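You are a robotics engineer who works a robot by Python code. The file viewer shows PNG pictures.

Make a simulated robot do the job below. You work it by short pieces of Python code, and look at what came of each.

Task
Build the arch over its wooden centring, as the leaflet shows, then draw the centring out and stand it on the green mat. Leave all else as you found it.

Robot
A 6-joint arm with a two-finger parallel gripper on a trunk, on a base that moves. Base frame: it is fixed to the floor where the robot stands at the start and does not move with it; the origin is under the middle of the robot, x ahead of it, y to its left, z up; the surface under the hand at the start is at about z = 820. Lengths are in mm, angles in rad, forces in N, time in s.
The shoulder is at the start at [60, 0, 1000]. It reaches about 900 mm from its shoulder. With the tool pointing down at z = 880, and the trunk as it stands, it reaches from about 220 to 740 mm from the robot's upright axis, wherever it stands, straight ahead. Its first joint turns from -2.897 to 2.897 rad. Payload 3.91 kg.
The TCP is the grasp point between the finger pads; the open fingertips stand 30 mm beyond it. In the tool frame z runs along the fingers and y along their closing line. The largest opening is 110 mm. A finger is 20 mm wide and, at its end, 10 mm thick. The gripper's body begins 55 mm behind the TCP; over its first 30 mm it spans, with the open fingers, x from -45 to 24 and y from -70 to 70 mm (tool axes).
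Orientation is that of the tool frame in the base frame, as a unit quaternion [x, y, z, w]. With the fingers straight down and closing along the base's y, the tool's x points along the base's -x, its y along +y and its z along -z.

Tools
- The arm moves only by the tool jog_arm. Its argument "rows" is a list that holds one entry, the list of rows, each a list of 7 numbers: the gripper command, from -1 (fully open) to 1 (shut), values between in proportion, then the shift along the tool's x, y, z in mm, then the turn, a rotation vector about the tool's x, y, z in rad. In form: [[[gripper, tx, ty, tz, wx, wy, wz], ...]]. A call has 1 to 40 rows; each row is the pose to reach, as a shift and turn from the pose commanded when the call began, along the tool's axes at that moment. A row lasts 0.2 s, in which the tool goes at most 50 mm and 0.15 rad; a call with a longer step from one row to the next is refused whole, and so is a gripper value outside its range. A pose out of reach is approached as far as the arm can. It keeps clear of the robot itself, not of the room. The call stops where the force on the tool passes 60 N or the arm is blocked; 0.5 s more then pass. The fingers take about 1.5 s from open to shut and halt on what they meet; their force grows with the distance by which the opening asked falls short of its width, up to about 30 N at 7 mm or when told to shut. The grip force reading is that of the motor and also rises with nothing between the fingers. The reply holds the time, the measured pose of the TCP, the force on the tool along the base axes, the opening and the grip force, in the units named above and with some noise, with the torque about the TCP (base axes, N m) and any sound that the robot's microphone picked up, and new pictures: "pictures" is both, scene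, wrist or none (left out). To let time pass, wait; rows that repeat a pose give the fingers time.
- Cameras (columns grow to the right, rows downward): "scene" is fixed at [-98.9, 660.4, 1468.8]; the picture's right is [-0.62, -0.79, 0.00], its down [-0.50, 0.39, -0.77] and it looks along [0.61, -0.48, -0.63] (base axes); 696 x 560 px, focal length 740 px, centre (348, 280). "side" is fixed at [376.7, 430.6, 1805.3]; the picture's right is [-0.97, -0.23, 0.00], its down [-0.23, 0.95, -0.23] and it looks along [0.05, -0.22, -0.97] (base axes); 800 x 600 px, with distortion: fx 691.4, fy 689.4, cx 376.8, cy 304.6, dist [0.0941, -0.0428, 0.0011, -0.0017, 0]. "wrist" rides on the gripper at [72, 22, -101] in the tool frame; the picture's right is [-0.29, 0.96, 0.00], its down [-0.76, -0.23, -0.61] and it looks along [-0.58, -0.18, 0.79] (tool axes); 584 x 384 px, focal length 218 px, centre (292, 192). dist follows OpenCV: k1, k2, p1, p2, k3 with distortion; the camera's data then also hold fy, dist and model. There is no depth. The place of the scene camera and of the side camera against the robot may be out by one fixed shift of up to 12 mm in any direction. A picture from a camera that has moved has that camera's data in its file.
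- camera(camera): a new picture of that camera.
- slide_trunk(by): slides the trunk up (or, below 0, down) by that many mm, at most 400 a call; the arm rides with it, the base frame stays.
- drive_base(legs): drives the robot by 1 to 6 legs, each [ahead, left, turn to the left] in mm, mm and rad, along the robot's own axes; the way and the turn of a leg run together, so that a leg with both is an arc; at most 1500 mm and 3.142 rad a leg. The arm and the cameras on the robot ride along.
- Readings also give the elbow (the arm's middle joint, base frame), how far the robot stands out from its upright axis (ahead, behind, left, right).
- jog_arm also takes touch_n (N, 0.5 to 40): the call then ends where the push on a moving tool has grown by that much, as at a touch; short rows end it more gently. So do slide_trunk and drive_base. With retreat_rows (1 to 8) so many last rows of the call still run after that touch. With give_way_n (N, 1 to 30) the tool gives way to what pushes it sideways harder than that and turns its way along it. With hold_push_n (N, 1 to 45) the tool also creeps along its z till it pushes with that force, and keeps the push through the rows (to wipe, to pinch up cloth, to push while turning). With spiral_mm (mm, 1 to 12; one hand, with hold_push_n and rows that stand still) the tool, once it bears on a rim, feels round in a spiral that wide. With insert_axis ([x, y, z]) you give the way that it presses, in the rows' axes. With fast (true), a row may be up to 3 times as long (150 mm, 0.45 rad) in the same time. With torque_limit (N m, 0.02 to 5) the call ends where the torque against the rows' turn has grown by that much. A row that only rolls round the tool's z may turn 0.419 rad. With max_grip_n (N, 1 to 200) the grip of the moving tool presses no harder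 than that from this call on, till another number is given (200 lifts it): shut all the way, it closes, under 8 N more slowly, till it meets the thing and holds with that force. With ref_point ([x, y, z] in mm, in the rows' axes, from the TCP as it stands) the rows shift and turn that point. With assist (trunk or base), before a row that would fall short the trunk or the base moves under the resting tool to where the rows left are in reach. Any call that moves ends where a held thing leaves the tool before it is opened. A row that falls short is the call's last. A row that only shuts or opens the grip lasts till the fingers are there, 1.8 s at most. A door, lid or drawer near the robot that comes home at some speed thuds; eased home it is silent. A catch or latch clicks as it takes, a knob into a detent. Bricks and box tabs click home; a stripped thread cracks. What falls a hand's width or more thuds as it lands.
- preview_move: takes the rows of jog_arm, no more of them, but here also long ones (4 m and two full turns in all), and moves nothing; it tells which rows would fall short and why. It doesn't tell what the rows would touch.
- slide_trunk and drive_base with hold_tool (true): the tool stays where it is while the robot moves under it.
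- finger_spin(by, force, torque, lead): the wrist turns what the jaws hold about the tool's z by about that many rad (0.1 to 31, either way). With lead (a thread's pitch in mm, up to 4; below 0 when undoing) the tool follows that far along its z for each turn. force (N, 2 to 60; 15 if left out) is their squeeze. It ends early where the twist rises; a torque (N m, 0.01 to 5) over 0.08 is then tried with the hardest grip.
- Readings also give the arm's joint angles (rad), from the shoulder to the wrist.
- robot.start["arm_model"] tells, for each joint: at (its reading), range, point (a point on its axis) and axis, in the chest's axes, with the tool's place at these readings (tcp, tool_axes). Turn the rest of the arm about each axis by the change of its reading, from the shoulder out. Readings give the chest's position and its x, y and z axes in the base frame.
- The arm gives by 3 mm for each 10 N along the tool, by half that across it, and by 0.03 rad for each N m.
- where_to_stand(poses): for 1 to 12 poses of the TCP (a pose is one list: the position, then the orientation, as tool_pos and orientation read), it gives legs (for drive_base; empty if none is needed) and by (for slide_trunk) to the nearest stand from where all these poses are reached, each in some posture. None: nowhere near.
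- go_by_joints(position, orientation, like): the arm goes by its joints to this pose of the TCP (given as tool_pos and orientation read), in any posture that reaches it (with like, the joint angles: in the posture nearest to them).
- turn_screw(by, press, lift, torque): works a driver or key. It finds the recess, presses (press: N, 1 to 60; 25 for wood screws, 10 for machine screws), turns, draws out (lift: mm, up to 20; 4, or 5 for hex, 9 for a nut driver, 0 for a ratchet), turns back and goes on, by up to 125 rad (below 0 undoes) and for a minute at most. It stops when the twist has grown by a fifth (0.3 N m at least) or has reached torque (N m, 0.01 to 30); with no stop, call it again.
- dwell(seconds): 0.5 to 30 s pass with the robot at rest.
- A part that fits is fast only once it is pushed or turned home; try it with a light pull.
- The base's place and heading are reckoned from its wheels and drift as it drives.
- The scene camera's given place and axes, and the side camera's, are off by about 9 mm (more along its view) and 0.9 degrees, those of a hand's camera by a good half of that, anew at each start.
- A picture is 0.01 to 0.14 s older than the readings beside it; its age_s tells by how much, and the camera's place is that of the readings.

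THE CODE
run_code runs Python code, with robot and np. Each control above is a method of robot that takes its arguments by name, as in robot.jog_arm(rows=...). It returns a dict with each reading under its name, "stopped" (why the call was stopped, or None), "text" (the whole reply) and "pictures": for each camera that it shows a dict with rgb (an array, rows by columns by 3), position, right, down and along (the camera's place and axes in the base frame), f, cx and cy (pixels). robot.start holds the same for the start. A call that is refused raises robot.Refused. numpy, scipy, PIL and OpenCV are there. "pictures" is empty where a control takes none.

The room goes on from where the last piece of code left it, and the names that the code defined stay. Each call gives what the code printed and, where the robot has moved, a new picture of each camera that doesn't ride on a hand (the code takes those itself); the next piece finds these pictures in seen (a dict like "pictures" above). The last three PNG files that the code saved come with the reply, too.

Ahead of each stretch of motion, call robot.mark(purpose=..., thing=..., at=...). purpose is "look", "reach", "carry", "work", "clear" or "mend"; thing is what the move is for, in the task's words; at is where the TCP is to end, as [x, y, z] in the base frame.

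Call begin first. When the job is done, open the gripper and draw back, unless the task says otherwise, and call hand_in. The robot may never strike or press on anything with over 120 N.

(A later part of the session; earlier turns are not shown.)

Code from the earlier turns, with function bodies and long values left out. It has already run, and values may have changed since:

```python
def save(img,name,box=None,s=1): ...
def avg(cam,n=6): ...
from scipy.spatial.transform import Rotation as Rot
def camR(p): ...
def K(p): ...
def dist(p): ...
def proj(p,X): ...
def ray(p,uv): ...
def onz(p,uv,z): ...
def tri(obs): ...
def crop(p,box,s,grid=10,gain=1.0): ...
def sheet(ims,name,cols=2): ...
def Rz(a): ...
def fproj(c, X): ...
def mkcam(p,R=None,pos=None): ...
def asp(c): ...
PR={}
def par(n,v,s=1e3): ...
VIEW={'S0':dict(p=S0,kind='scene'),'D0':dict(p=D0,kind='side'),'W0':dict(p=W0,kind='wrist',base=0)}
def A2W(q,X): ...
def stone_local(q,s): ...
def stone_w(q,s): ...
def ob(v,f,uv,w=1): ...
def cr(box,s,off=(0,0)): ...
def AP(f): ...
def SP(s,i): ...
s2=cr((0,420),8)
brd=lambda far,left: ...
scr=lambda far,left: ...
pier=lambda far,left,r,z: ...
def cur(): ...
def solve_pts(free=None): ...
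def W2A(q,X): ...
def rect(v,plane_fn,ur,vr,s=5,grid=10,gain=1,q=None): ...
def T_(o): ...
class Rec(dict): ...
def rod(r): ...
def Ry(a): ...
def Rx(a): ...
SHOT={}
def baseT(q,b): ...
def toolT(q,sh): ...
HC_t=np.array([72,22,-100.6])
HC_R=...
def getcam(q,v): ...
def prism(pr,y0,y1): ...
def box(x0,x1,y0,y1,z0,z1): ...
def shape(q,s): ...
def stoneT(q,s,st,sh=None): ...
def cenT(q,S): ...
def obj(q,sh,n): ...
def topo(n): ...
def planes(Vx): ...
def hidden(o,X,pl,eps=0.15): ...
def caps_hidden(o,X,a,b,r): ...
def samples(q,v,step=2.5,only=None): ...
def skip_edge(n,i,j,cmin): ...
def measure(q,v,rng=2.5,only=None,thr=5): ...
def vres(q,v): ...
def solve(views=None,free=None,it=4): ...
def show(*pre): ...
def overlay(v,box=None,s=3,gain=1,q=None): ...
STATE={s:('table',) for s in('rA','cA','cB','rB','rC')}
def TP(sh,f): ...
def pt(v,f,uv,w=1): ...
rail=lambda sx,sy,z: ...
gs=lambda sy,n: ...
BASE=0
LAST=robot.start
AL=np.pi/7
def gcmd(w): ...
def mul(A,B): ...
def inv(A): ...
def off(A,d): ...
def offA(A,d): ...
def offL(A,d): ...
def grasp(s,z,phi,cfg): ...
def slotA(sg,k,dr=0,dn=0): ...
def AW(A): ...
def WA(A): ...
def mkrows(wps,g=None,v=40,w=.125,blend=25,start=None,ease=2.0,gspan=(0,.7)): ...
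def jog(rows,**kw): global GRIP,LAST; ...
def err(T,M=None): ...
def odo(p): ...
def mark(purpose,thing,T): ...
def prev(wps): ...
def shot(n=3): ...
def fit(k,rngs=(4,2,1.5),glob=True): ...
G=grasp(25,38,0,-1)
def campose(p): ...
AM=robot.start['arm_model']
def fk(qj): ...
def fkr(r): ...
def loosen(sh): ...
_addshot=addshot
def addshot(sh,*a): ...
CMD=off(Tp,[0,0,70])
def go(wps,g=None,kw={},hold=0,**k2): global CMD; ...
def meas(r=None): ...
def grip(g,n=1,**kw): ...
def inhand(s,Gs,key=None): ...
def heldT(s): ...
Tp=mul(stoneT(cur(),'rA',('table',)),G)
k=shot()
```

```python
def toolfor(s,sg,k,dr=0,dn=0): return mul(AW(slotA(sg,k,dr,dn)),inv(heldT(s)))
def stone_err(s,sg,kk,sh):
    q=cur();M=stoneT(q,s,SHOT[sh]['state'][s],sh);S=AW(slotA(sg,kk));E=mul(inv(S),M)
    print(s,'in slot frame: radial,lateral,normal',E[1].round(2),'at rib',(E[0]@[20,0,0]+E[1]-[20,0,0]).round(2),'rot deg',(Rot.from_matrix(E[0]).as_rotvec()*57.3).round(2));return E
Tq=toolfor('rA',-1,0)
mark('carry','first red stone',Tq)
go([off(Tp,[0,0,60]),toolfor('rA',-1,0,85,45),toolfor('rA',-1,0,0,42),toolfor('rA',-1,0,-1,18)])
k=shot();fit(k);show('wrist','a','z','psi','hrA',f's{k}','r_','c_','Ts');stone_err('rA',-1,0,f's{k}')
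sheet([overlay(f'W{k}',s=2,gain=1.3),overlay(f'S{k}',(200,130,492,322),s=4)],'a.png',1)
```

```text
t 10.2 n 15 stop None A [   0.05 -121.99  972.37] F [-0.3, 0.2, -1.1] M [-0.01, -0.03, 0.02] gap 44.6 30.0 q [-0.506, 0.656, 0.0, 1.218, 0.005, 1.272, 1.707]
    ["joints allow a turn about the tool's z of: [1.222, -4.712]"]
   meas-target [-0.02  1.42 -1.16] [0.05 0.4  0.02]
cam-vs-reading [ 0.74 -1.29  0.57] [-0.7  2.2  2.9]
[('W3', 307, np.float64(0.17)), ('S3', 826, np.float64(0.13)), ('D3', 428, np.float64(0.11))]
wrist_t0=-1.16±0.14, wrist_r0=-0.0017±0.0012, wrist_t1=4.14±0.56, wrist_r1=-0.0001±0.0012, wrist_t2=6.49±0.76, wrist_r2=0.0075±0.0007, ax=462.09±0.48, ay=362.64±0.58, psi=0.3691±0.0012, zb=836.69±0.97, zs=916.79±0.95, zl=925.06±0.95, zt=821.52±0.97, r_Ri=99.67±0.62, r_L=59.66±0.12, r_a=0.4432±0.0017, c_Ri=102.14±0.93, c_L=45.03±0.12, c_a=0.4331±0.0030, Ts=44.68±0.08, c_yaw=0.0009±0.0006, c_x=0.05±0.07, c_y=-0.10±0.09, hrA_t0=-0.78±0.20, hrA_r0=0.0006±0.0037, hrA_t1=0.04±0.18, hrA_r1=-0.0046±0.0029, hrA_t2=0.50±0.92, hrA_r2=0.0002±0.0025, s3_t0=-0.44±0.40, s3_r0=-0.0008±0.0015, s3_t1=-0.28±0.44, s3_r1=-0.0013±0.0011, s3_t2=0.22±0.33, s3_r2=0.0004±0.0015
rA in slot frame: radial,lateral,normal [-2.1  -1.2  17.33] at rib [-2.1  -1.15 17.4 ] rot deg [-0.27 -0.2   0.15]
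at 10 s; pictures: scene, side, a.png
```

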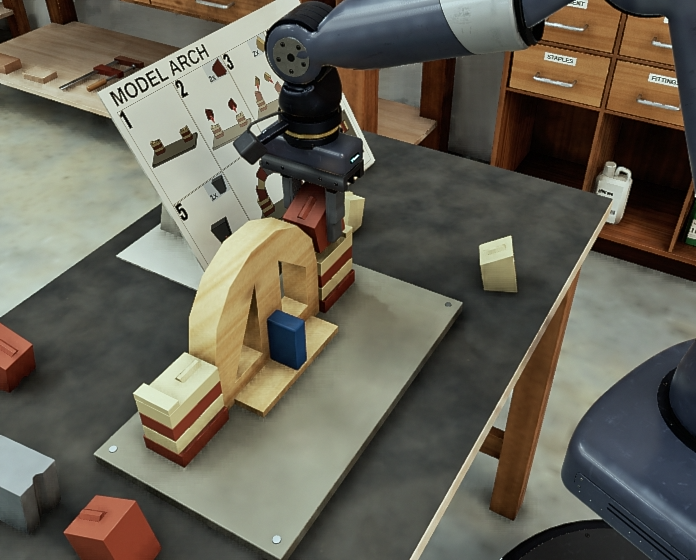

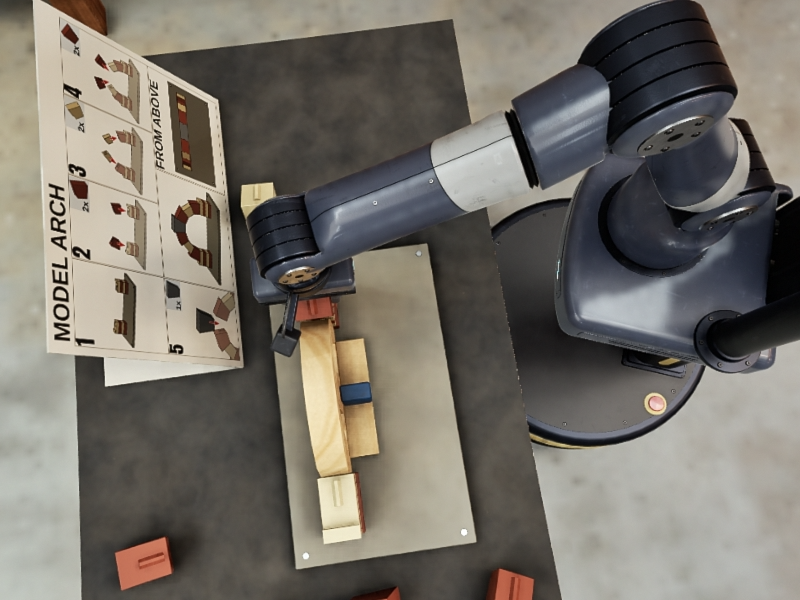

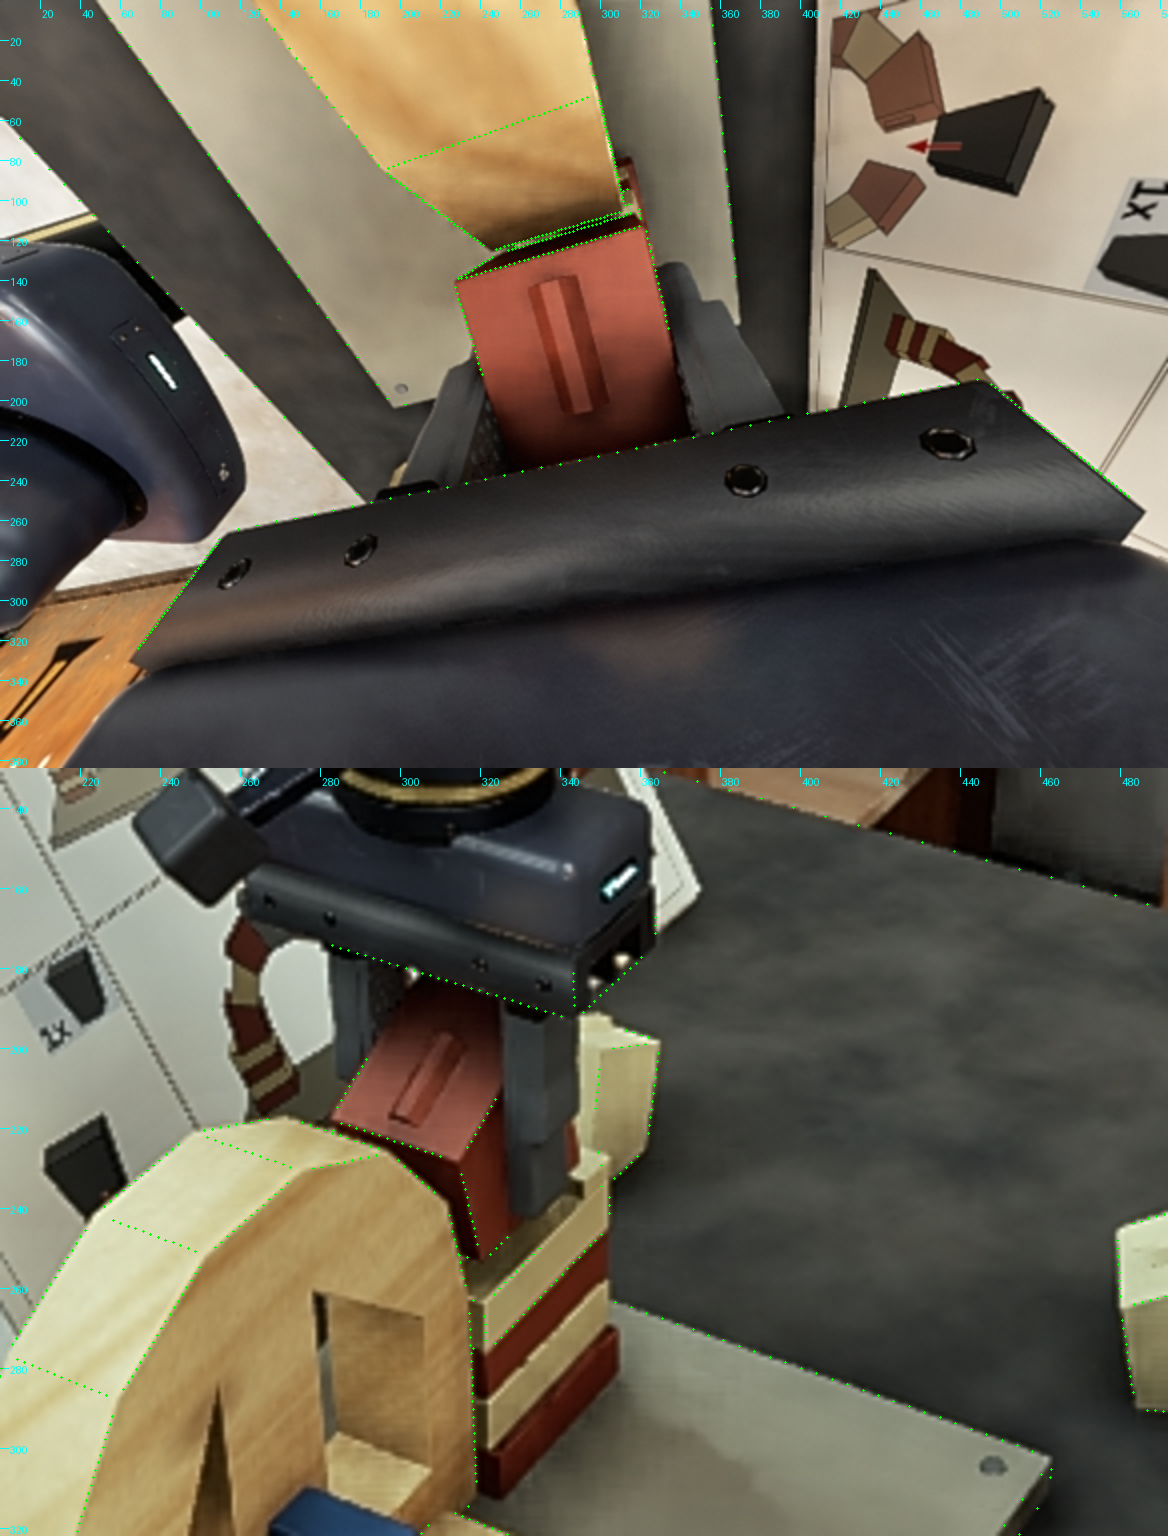

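```python
CMD=toolT(cur(),f's{k}')
go([toolfor('rA',-1,0,-1.2,7),toolfor('rA',-1,0,0.1,3),toolfor('rA',-1,0,0.2,-0.8)],v=4,blend=2,ease=1,hold=2,kw=dict(touch_n=6))
k=shot();fit(k,(2.5,1.5));show('hrA',f's{k}');stone_err('rA',-1,0,f's{k}')
sheet([overlay(f'W{k}',s=2,gain=1.3),crop(VIEW[f'S{k}']['p'],(250,190,396,286),8)],'a.png',1)
```

```text
t 12.0 n 8 stop None A [   0.82 -124.95  956.96] F [-0.7, 3.6, 0.9] M [0.08, 0.07, 0.0] gap 44.6 29.7 q [-0.496, 0.672, 0.0, 1.246, 0.012, 1.22, 1.695]
    ['mean force: [-1.52, 3.01, 1.4]', "joints allow a turn about the tool's z of: [1.222, -4.712]"]
   meas-target [ 0.84 -0.22  2.58] [ 0.3  -0.14  0.06]
cam-vs-reading [0.14 0.3  2.46] [-2.5 -1.9  1.8]
[('W4', 327, np.float64(0.16)), ('S4', 794, np.float64(0.12)), ('D4', 440, np.float64(0.12))]
hrA_t0=-0.77±0.19, hrA_r0=0.0006±0.0034, hrA_t1=0.01±0.16, hrA_r1=-0.0034±0.0027, hrA_t2=0.59±0.92, hrA_r2=0.0003±0.0023, s4_t0=-0.68±0.33, s4_r0=-0.0005±0.0015, s4_t1=-0.38±0.36, s4_r1=-0.0004±0.0011, s4_t2=-0.53±0.30, s4_r2=0.0006±0.0015
rA in slot frame: radial,lateral,normal [ 0.46 -0.27  1.15] at rib [ 0.46 -0.23  1.03] rot deg [0.15 0.33 0.13]
at 12 s; pictures: scene, side, a.png
```

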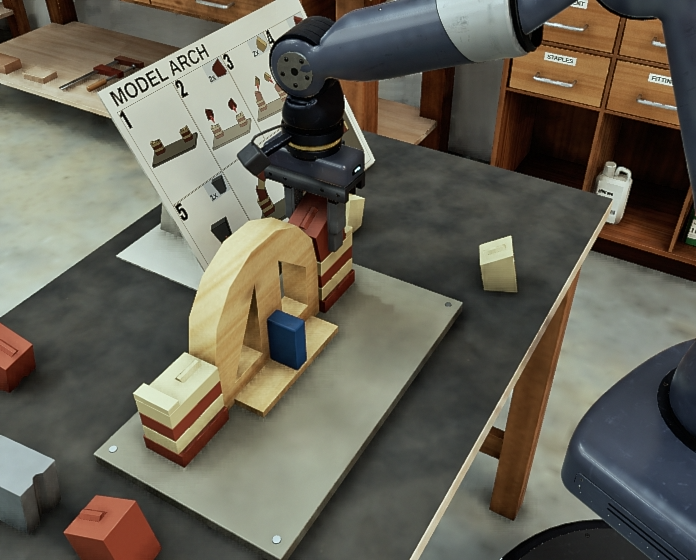

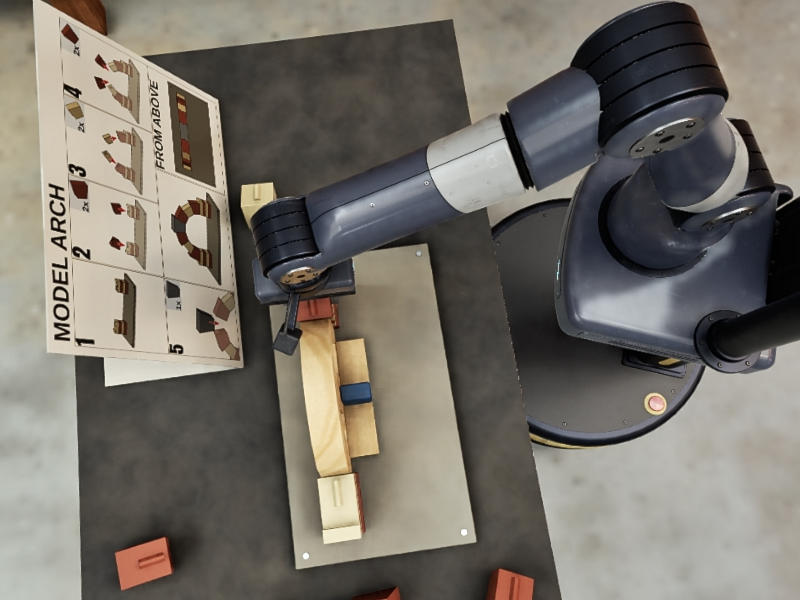

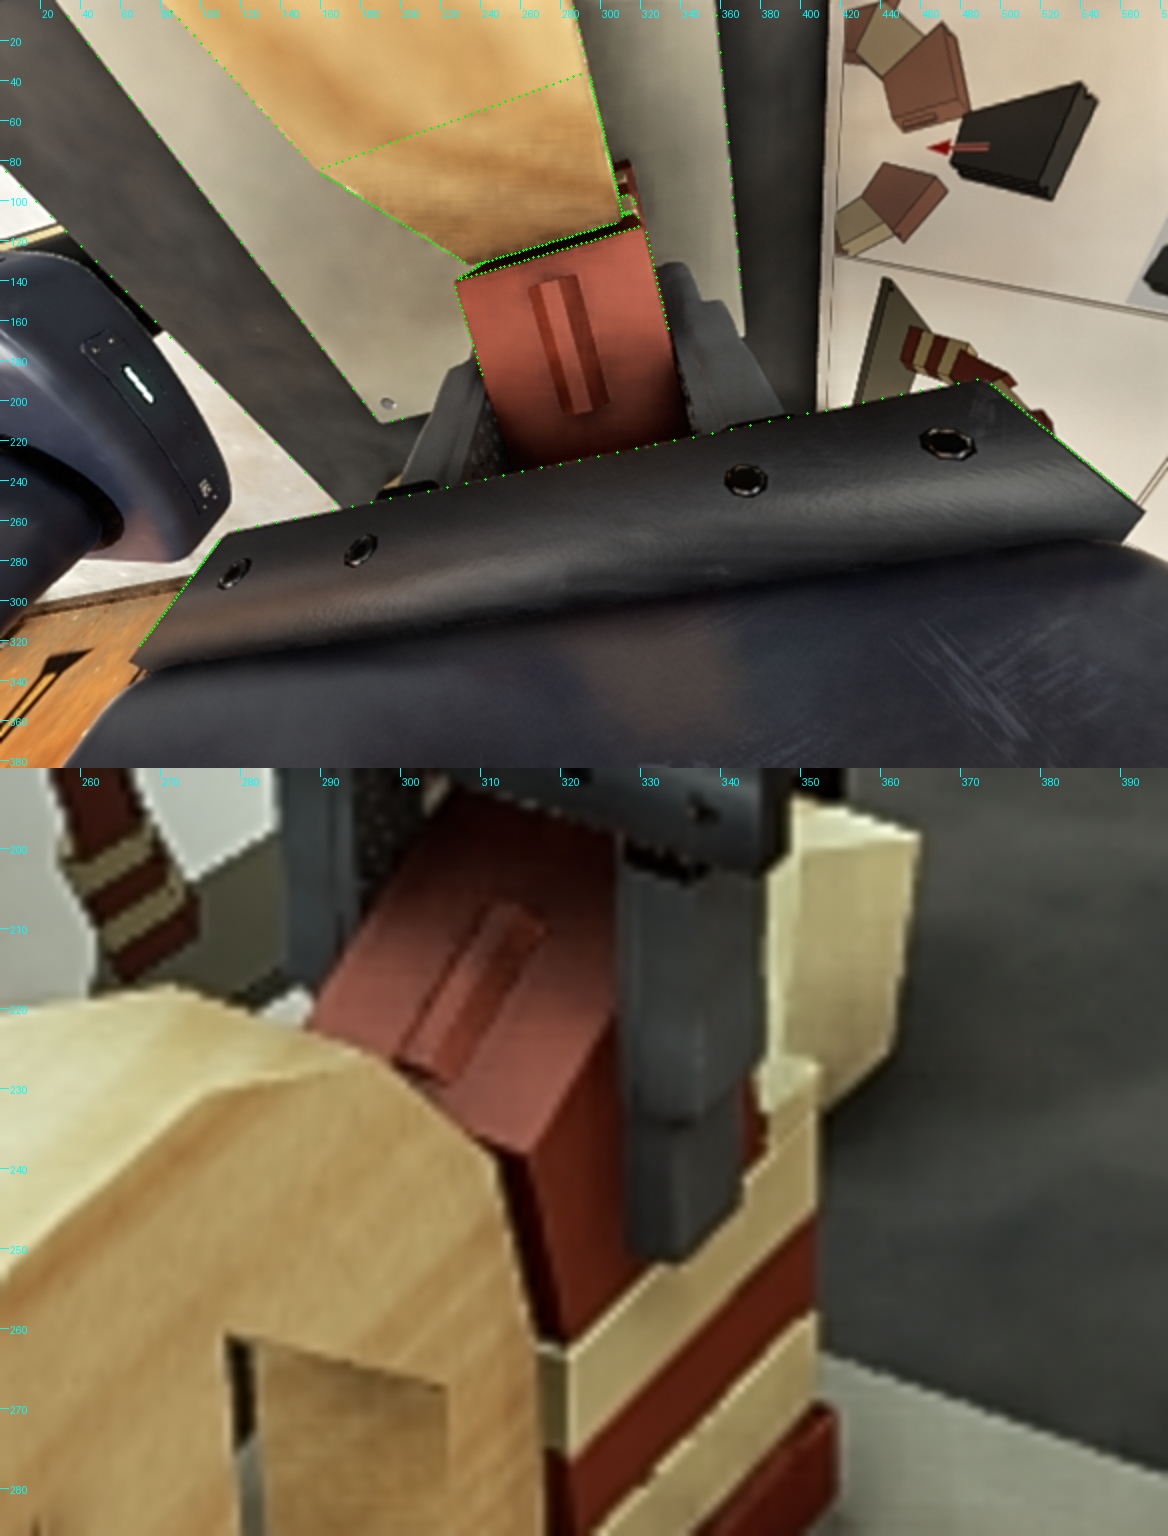

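```python
def placed(s,sg,kk,key=None,E=None):
    key=key or 'p'+s;R,t=slotA(sg,kk) if E is None else E
    for i in range(3): par(f'{key}_t{i}',0,2);par(f'{key}_r{i}',0,[.01,.03,.02][i])
    STATE[s]=('arch',key,R,t)
def resync(k):
    global CMD;CMD=toolT(cur(),f's{k}')
up=offA(CMD,[0,0,125])
mark('clear','first red stone',up)
grip(gcmd(72))
go([up],ease=2)
placed('rA',-1,0)
k=shot();fit(k,(3,1.5));stone_err('rA',-1,0,f's{k}');show('wrist','a','z','psi','r_','c_','Ts')
sheet([overlay(f'W{k}',s=2,gain=1.3),crop(VIEW[f'S{k}']['p'],(250,190,396,286),8)],'a.png',1)
tgt=A2W(cur(),[-488,120,0])[0][:2];b=LAST['robot x, y, heading'];th=PR['psi'][0]-b[2]
dd=Rz(-b[2])[:2,:2]@(tgt-b[:2]);Vm=np.array([[np.sin(th),np.cos(th)-1],[1-np.cos(th),np.sin(th)]])/th
leg=np.linalg.solve(Vm,dd).tolist()+[th];print(tgt,leg)
```

```text
t 13.2 n 1 stop None A [   0.46 -125.34  956.19] F [-0.1, -0.3, -0.5] M [0.04, 0.01, -0.01] gap 71.4 0.1 q [-0.497, 0.674, 0.0, 1.243, 0.012, 1.225, 1.698]
    ['mean force: [-0.31, 0.0, -0.43]', "joints allow a turn about the tool's z of: [1.222, -4.712]"]
t 14.8 n 6 stop None A [  -0.94 -126.3  1080.8 ] F [1.2, 0.0, 0.5] M [0.02, -0.03, 0.01] gap 71.4 0.1 q [-0.497, 0.572, 0.0, 1.019, 0.003, 1.548, 1.702]
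    ["joints allow a turn about the tool's z of: [1.222, -4.712]"]
   meas-target [-0.56 -1.4   1.42] [-0.17 -0.24  0.02]
cam-vs-reading [1.05 0.6  0.7 ] [-0.4 -0.5  3.9]
[('W5', 324, np.float64(0.16)), ('S5', 859, np.float64(0.12)), ('D5', 474, np.float64(0.11))]
rA in slot frame: radial,lateral,normal [ 0.12 -0.21  0.64] at rib [ 0.11 -0.17  0.58] rot deg [0.01 0.17 0.12]
wrist_t0=-1.10±0.11, wrist_r0=-0.0019±0.0009, wrist_t1=4.11±0.51, wrist_r1=0.0002±0.0010, wrist_t2=6.42±0.69, wrist_r2=0.0074±0.0006, ax=462.58±0.36, ay=363.24±0.43, psi=0.3684±0.0010, zb=836.62±0.87, zs=916.78±0.85, zl=925.10±0.85, zt=821.32±0.87, r_Ri=100.15±0.53, r_L=59.69±0.10, r_a=0.4427±0.0014, c_Ri=102.59±0.85, c_L=45.10±0.10, c_a=0.4324±0.0027, Ts=44.70±0.07, c_yaw=0.0009±0.0005, c_x=0.03±0.06, c_y=-0.13±0.07
[-35.89 299.47] [20.31964031444575, 305.03432519987444, np.float64(0.3663736114979468)]
at 15 s; pictures: scene, side, a.png
```

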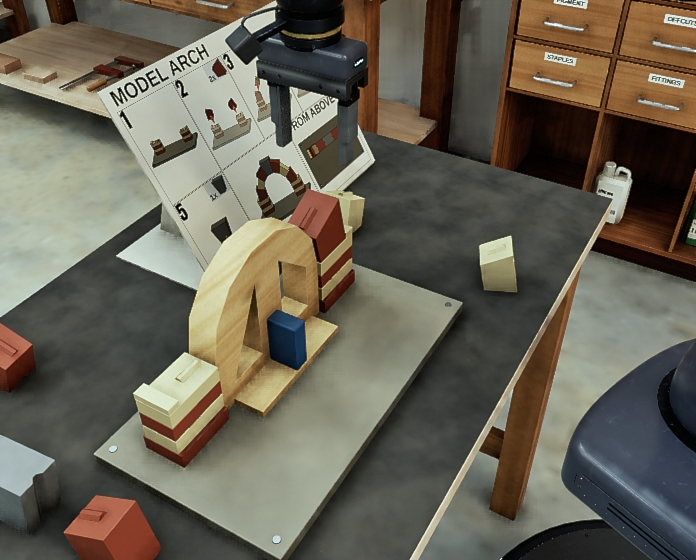

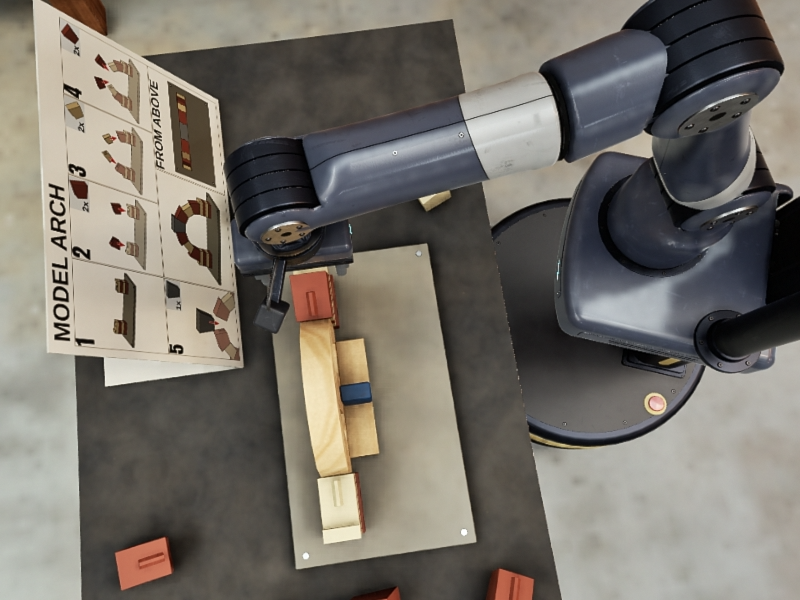

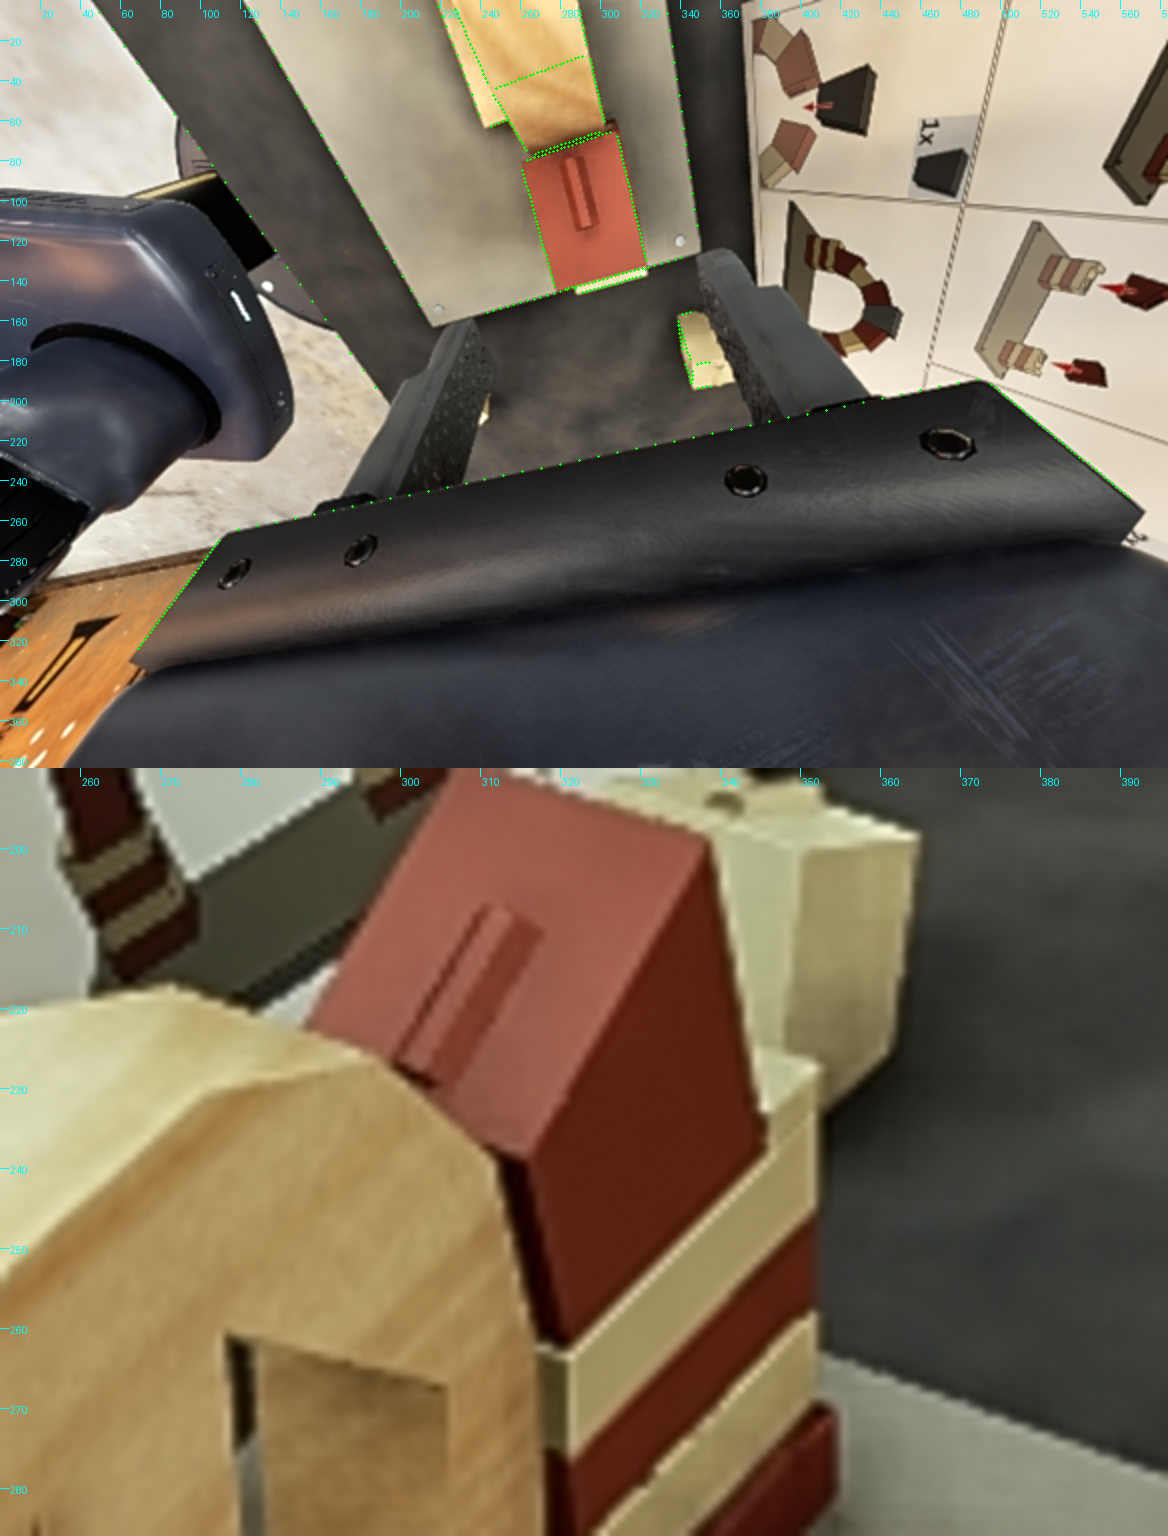

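```python
GB=grasp(25,38,np.radians(-8),-1);Tp=mul(stoneT(cur(),'rB',('table',)),GB)
mark('reach','second red stone',Tp)
LAST=robot.drive_base(legs=[[float(x) for x in leg]]);print(LAST['text'])
def newbase():
    global BASE
    BASE+=1
    for i in range(3):
        par(f'b{BASE}_t{i}',PR[f'b{BASE-1}_t{i}'][0] if BASE>1 else 0,[15,15,.5][i]);par(f'b{BASE}_r{i}',PR[f'b{BASE-1}_r{i}'][0] if BASE>1 else 0,[.001,.001,.03][i])
newbase()
k=shot()
overlay(f'W{k}',s=3,gain=1.3).save('a.png')
```

```text
clock: 16.9
tool_pos: [353.6, 716.2, 1079.7]
orientation: [0.408, 0.913, 0.002, -0.001]
wrist_force: [-0.5, -0.4, 0.2]
moment: [0.02, 0.0, 0.03]
finger_gap: 71.4
finger_force: 0.1
joint angles: [-0.496, 0.569, 0.0, 1.023, 0.003, 1.545, 1.7]
elbow: [134.3, 457.1, 1326.1]
trunk travel left (down, up): [-440.0, 150.0]
robot x, y, heading: [-32.5, 307.7, 0.368]
stands out: [567.0, 296.0, 343.0, 296.0]
chest position: [-31.1, 308.0, 1000.5]
chest axes: [[0.9339, 0.3575, -0.0007], [-0.3575, 0.9339, -0.0006], [0.0004, 0.0008, 1.0]]
cam-vs-reading [ 0.94 -1.02  0.13] [-1.1 -2.   4.6]
at 17 s; pictures: scene, side, a.png
```

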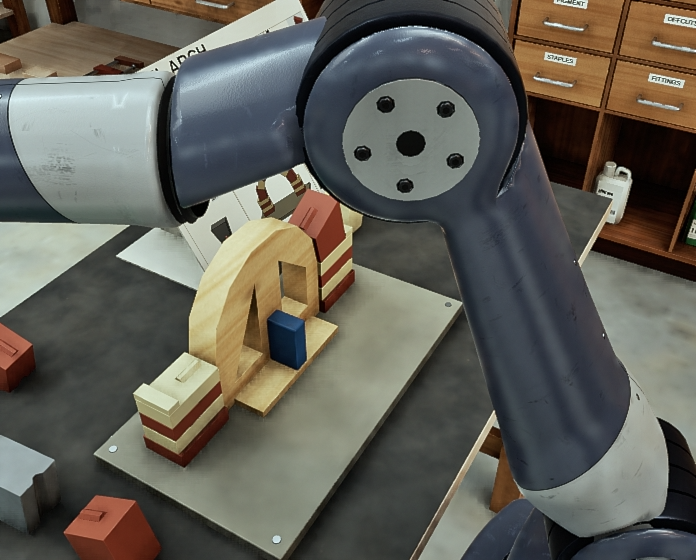

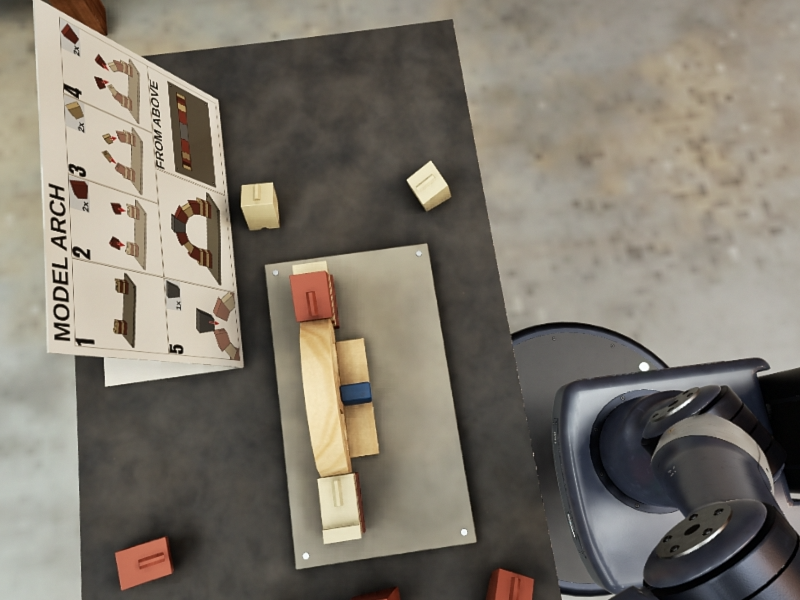

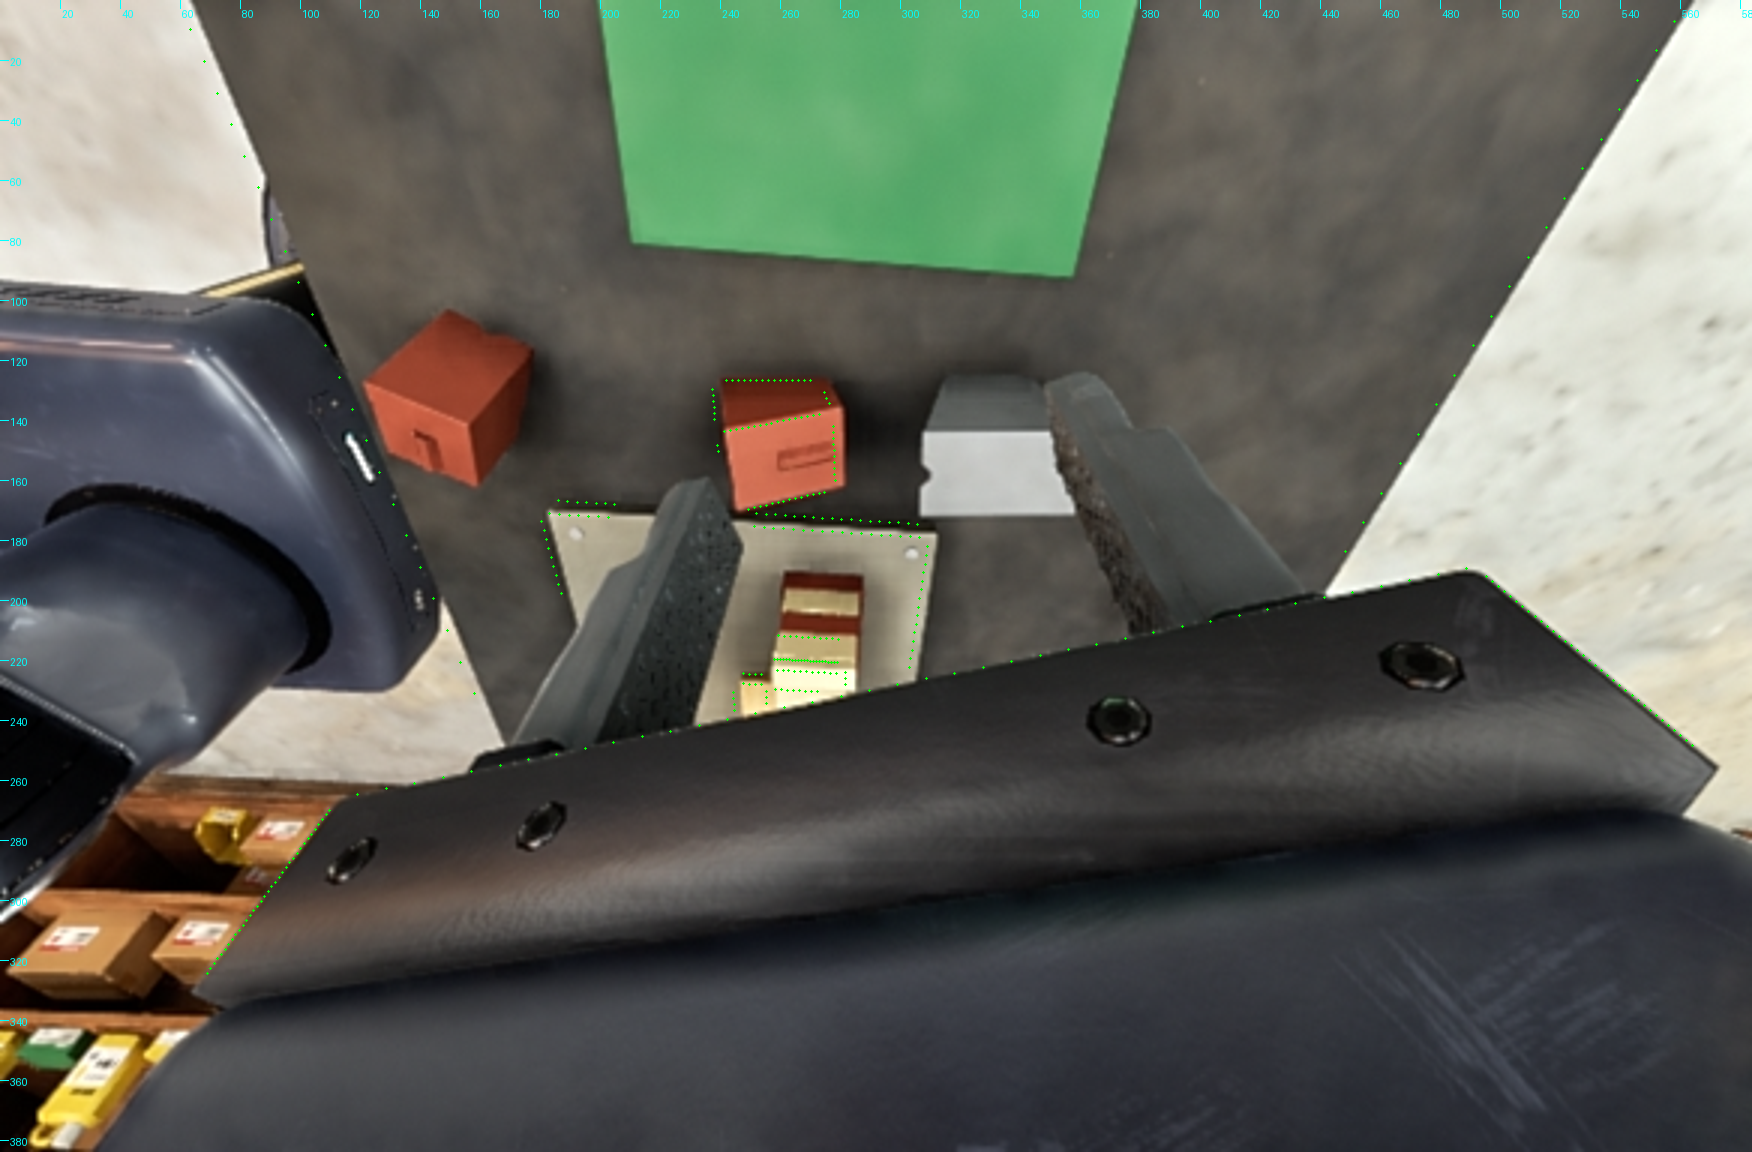

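```python
w3=cr((0,0),3)
for f,uv in((scr(0,1),(576,534)),(scr(1,1),(911,552)),(brd(0,1),(548,511)),(brd(1,1),(938,535))): pt('W6',f,w3(*uv),.6)
solve(['W6'],lambda n:n.startswith('b1'))
q=cur();p=A2W(q,[-212,265,0])[0]
par('rD_x',p[0]);par('rD_y',p[1]);par('rD_yaw',1.14+q['psi'])
p=A2W(q,[95,280,0])[0]
par('K_x',p[0]);par('K_y',p[1]);par('K_yaw',.45);par('K_w',22.25,3);par('K_h',68,10);par('K_a',AL/2,.02)
for S in SHOT.values(): S['state']['rD']=('table',);S['state']['K']=('table',)
STATE['rD']=('table',);STATE['K']=('table',)
def VP(sh,n,i): return lambda q:obj(q,sh,n)[i]
for i,uv in{1:(448,310),5:(535,348),2:(363,383),6:(469,424),7:(476,486),3:(386,446)}.items(): pt('W6',VP('s6','rD',i),w3(*uv),.3)
a=cr((470,520),8,(640,640));pt('D0',VP('s0','rD',7),a(875,1024),.3);pt('D0',VP('s0','rD',3),a(1154,1113),.3)
for i,uv in{3:(923,431),7:(919,515),0:(945,376)}.items(): pt('W6',VP('s6','K',i),w3(*uv),.3)
pt('S0',VP('s0','K',3),s2(163,611),.3);pt('S0',VP('s0','K',7),s2(441,321),.3)
solve(['W6','S0','D0'],lambda n:n.startswith(('rD','K_')),it=8);show('rD','K','b1')
for v in('S0','D0'): measure(cur(),v,2,only=('rD','K'))
fit(6,(3,2,1.5));show('rD','K','b1','s6','rC','rB')
q=cur();c6=asp(getcam(q,'W6'))
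MATP=[W2A(q,onz(c6,w3(*uv),q['zt']+2))[0] for uv in((632,242),(1073,276),(600,0),(1137,0))];print(MATP)
for s in('rB','rC','rD','K','cA','cB'): print(s,WA(stoneT(q,s,('table',)))[1],q[s+'_yaw']-q['psi'])
print('base',W2A(q,mul(baseT(q,1),(np.eye(3),np.array(LAST['chest position'])))[1]))
overlay('W6',s=3,gain=1.3).save('a.png')
```

```text
b1_t0=-5.36±1.57, b1_r0=0.0000±0.0010, b1_t1=-4.47±0.92, b1_r1=0.0000±0.0010, b1_t2=0.06±0.48, b1_r2=-0.0058±0.0067, rD_x=177.58±0.74, rD_y=530.13±0.78, rD_yaw=1.5134±0.0178, K_x=441.23±3.10, K_y=660.30±2.09, K_yaw=0.45±0.04, K_w=22.25±3.00, K_h=75.31±2.18, K_a=0.2206±0.0170
[('W6', 436, np.float64(0.18)), ('S6', 613, np.float64(0.11)), ('D6', 664, np.float64(0.13))]
rB_x=619.96±0.57, rB_y=602.44±0.71, rB_yaw=0.5040±0.0025, rC_x=362.29±0.58, rC_y=621.52±0.73, rC_yaw=-2.7016±0.0016, b1_t0=-4.67±1.21, b1_r0=0.0004±0.0009, b1_t1=-4.22±1.08, b1_r1=0.0001±0.0009, b1_t2=0.21±0.42, b1_r2=-0.0042±0.0023, s6_t0=-0.01±0.60, s6_r0=0.0003±0.0013, s6_t1=-0.01±0.60, s6_r1=0.0002±0.0013, s6_t2=0.30±0.46, s6_r2=-0.0001±0.0020, rD_x=178.02±0.64, rD_y=529.97±0.68, rD_yaw=1.5203±0.0044, K_x=441.97±2.79, K_y=660.74±1.51, K_yaw=0.4465±0.0033, K_w=22.25±3.00, K_h=75.40±0.32, K_a=0.2281±0.0043
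[array([-99.72, 360.73, 823.27]), array([120.26, 360.92, 823.27]), array([-99.09, 450.53, 823.27]), array([119.87, 466.14, 823.27])]
rB [232.98 166.49 821.27] 0.13550587177208068
rC [ -0.52 277.1  821.27] -3.070002159253052
rD [-205.4   258.06  821.27] 1.1518848104445503
K [ 87.93 284.99 821.27] 0.07803359880157529
cA [  64.3  -314.97  821.27] 1.5421080431997278
cB [-168.98 -283.93  821.27] -2.7114127293629253
base [[-485.63  125.68 1000.75]]
at 17 s; pictures: a.png
```

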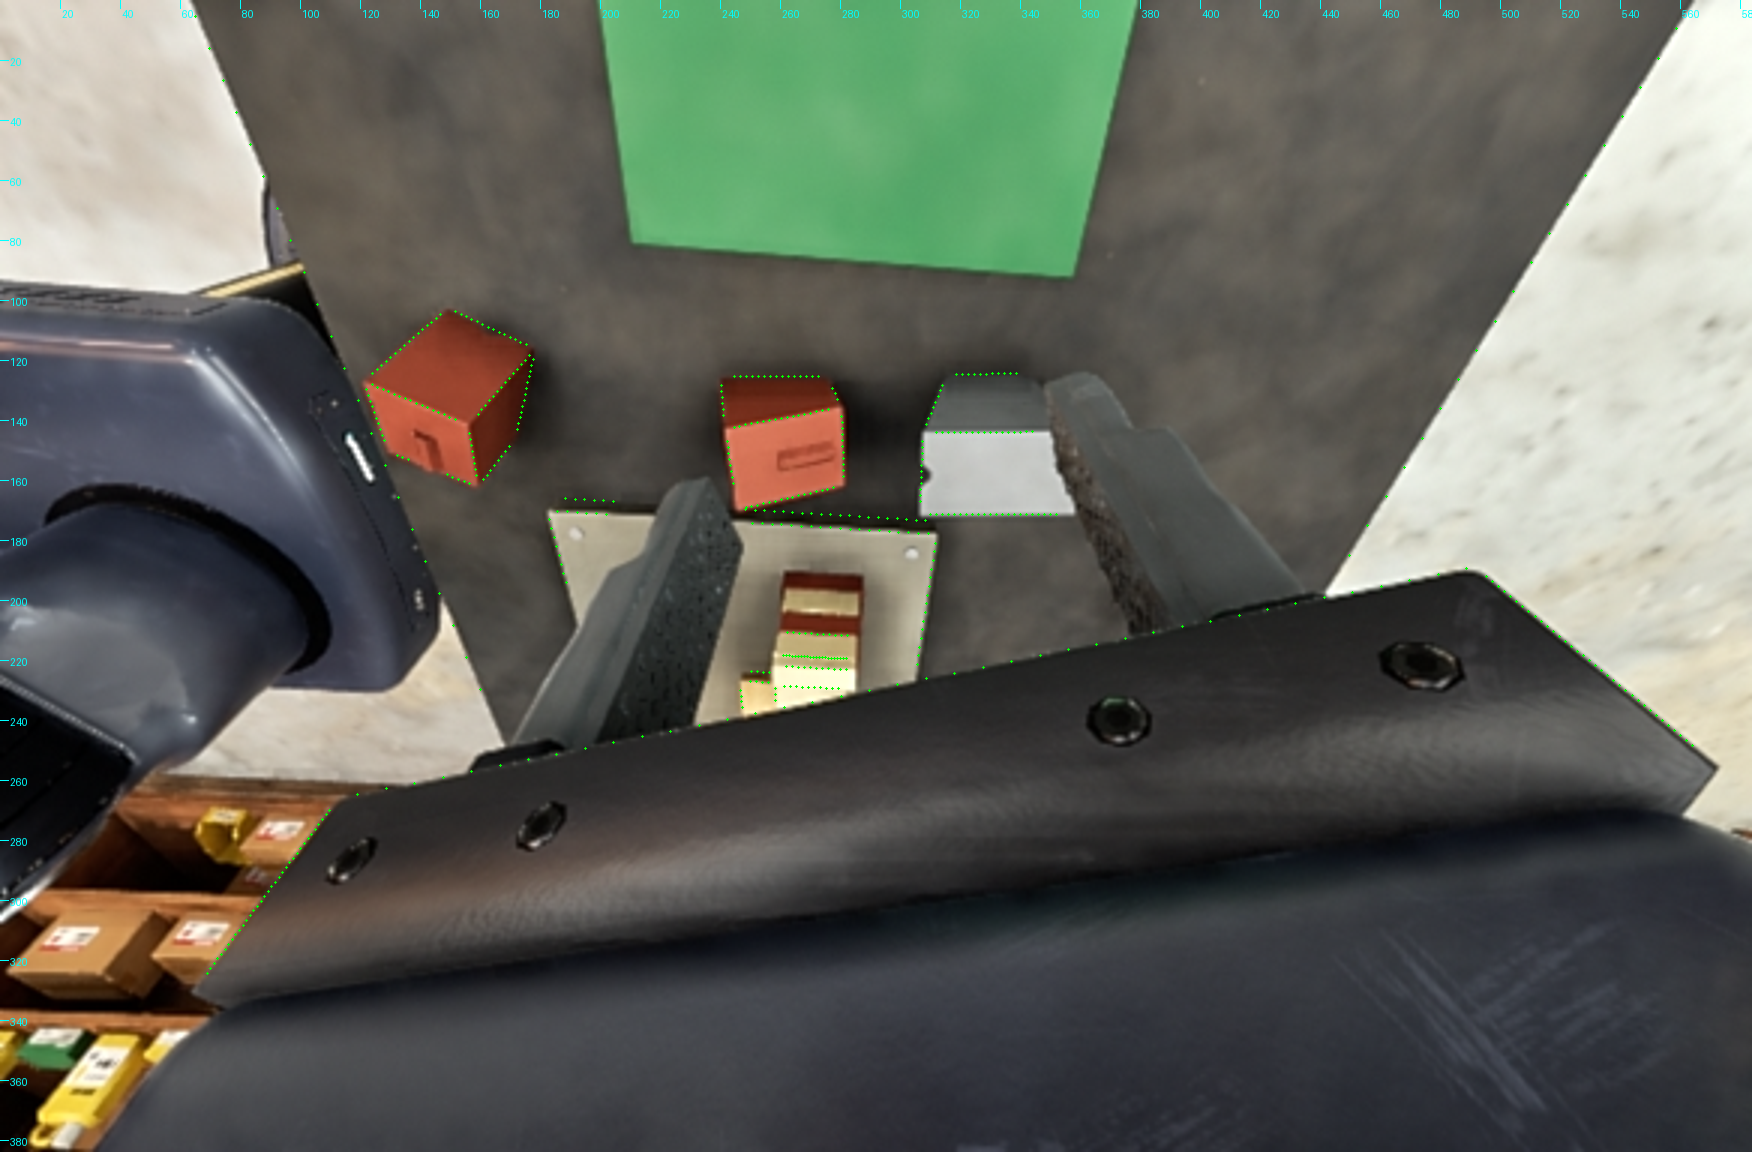

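```python
resync(6)
Tp=mul(stoneT(cur(),'rB',('table',)),GB);Tq=mul(AW(slotA(1,0)),GB)
prev([offL(Tp,[0,0,-100]),offL(Tp,[0,0,-70]),Tp,offL(Tp,[0,0,-60]),off(Tq,[0,0,50]),Tq])
```

```text
every row is in reach
at 17 s; pictures: scene, side
```

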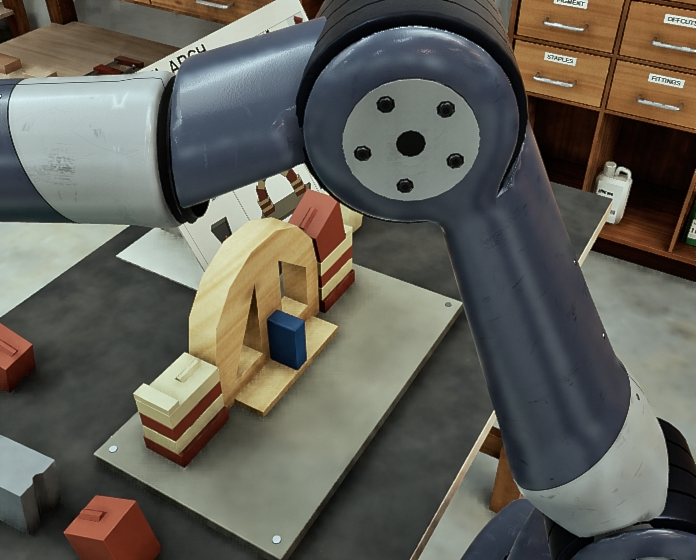

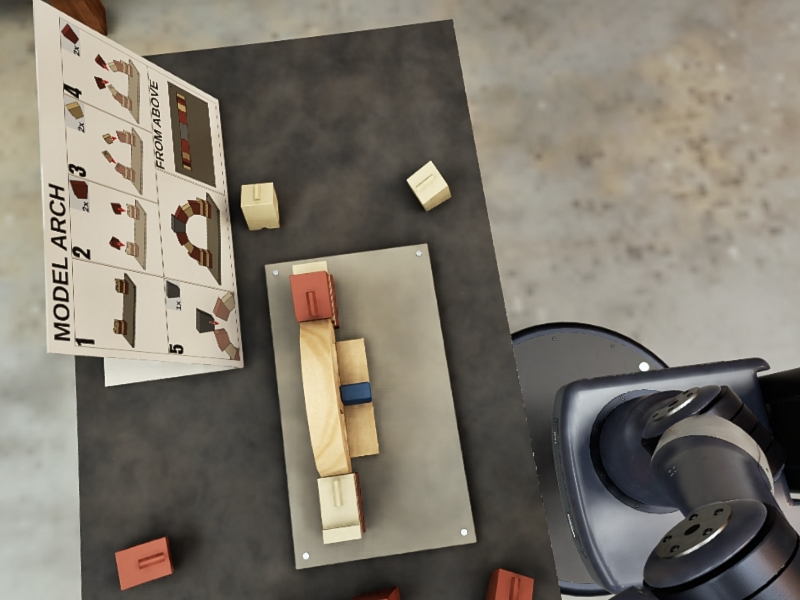

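```python
mark('reach','second red stone',Tp)
go([offL(Tp,[0,0,-100]),offL(Tp,[0,0,-70])])
k=shot();fit(k);show('rB','b1',f's{k}','K')
overlay(f'W{k}',s=2,gain=1.3).save('a.png')
Tp=mul(stoneT(cur(),'rB',('table',)),GB);print(err(offL(Tp,[0,0,-70]),toolT(cur(),f's{k}')))
```

```text
t 20.8 n 14 stop None A [247.36 170.71 927.52] F [0.8, 0.2, 0.5] M [0.03, -0.04, -0.02] gap 71.4 0.1 q [-0.07, 1.112, 0.0, 0.539, 0.01, 1.353, -0.072]
    ["joints allow a turn about the tool's z of: [2.967, -2.793]"]
   meas-target [-0.74  2.16 -1.08] [-0.03  0.07 -0.12]
cam-vs-reading [ 0.09  0.49 -0.21] [-0.1  0.1 -0.3]
[('W7', 247, np.float64(0.12)), ('S7', 551, np.float64(0.11)), ('D7', 433, np.float64(0.13))]
rB_x=619.96±0.55, rB_y=602.35±0.66, rB_yaw=0.5045±0.0022, b1_t0=-4.49±0.82, b1_r0=0.0004±0.0008, b1_t1=-4.42±0.86, b1_r1=-0.0001±0.0008, b1_t2=0.25±0.39, b1_r2=-0.0044±0.0017, K_x=442.06±2.78, K_y=660.68±1.48, K_yaw=0.4469±0.0028, K_w=22.25±3.00, K_h=75.37±0.29, K_a=0.2289±0.0036, s7_t0=0.13±0.49, s7_r0=-0.0002±0.0017, s7_t1=-0.09±0.51, s7_r1=-0.0008±0.0016, s7_t2=0.09±0.43, s7_r2=0.0000±0.0017
(array([-0.48,  1.8 , -0.88]), array([-0.06,  0.02, -0.16]))
at 21 s; pictures: scene, side, a.png
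```

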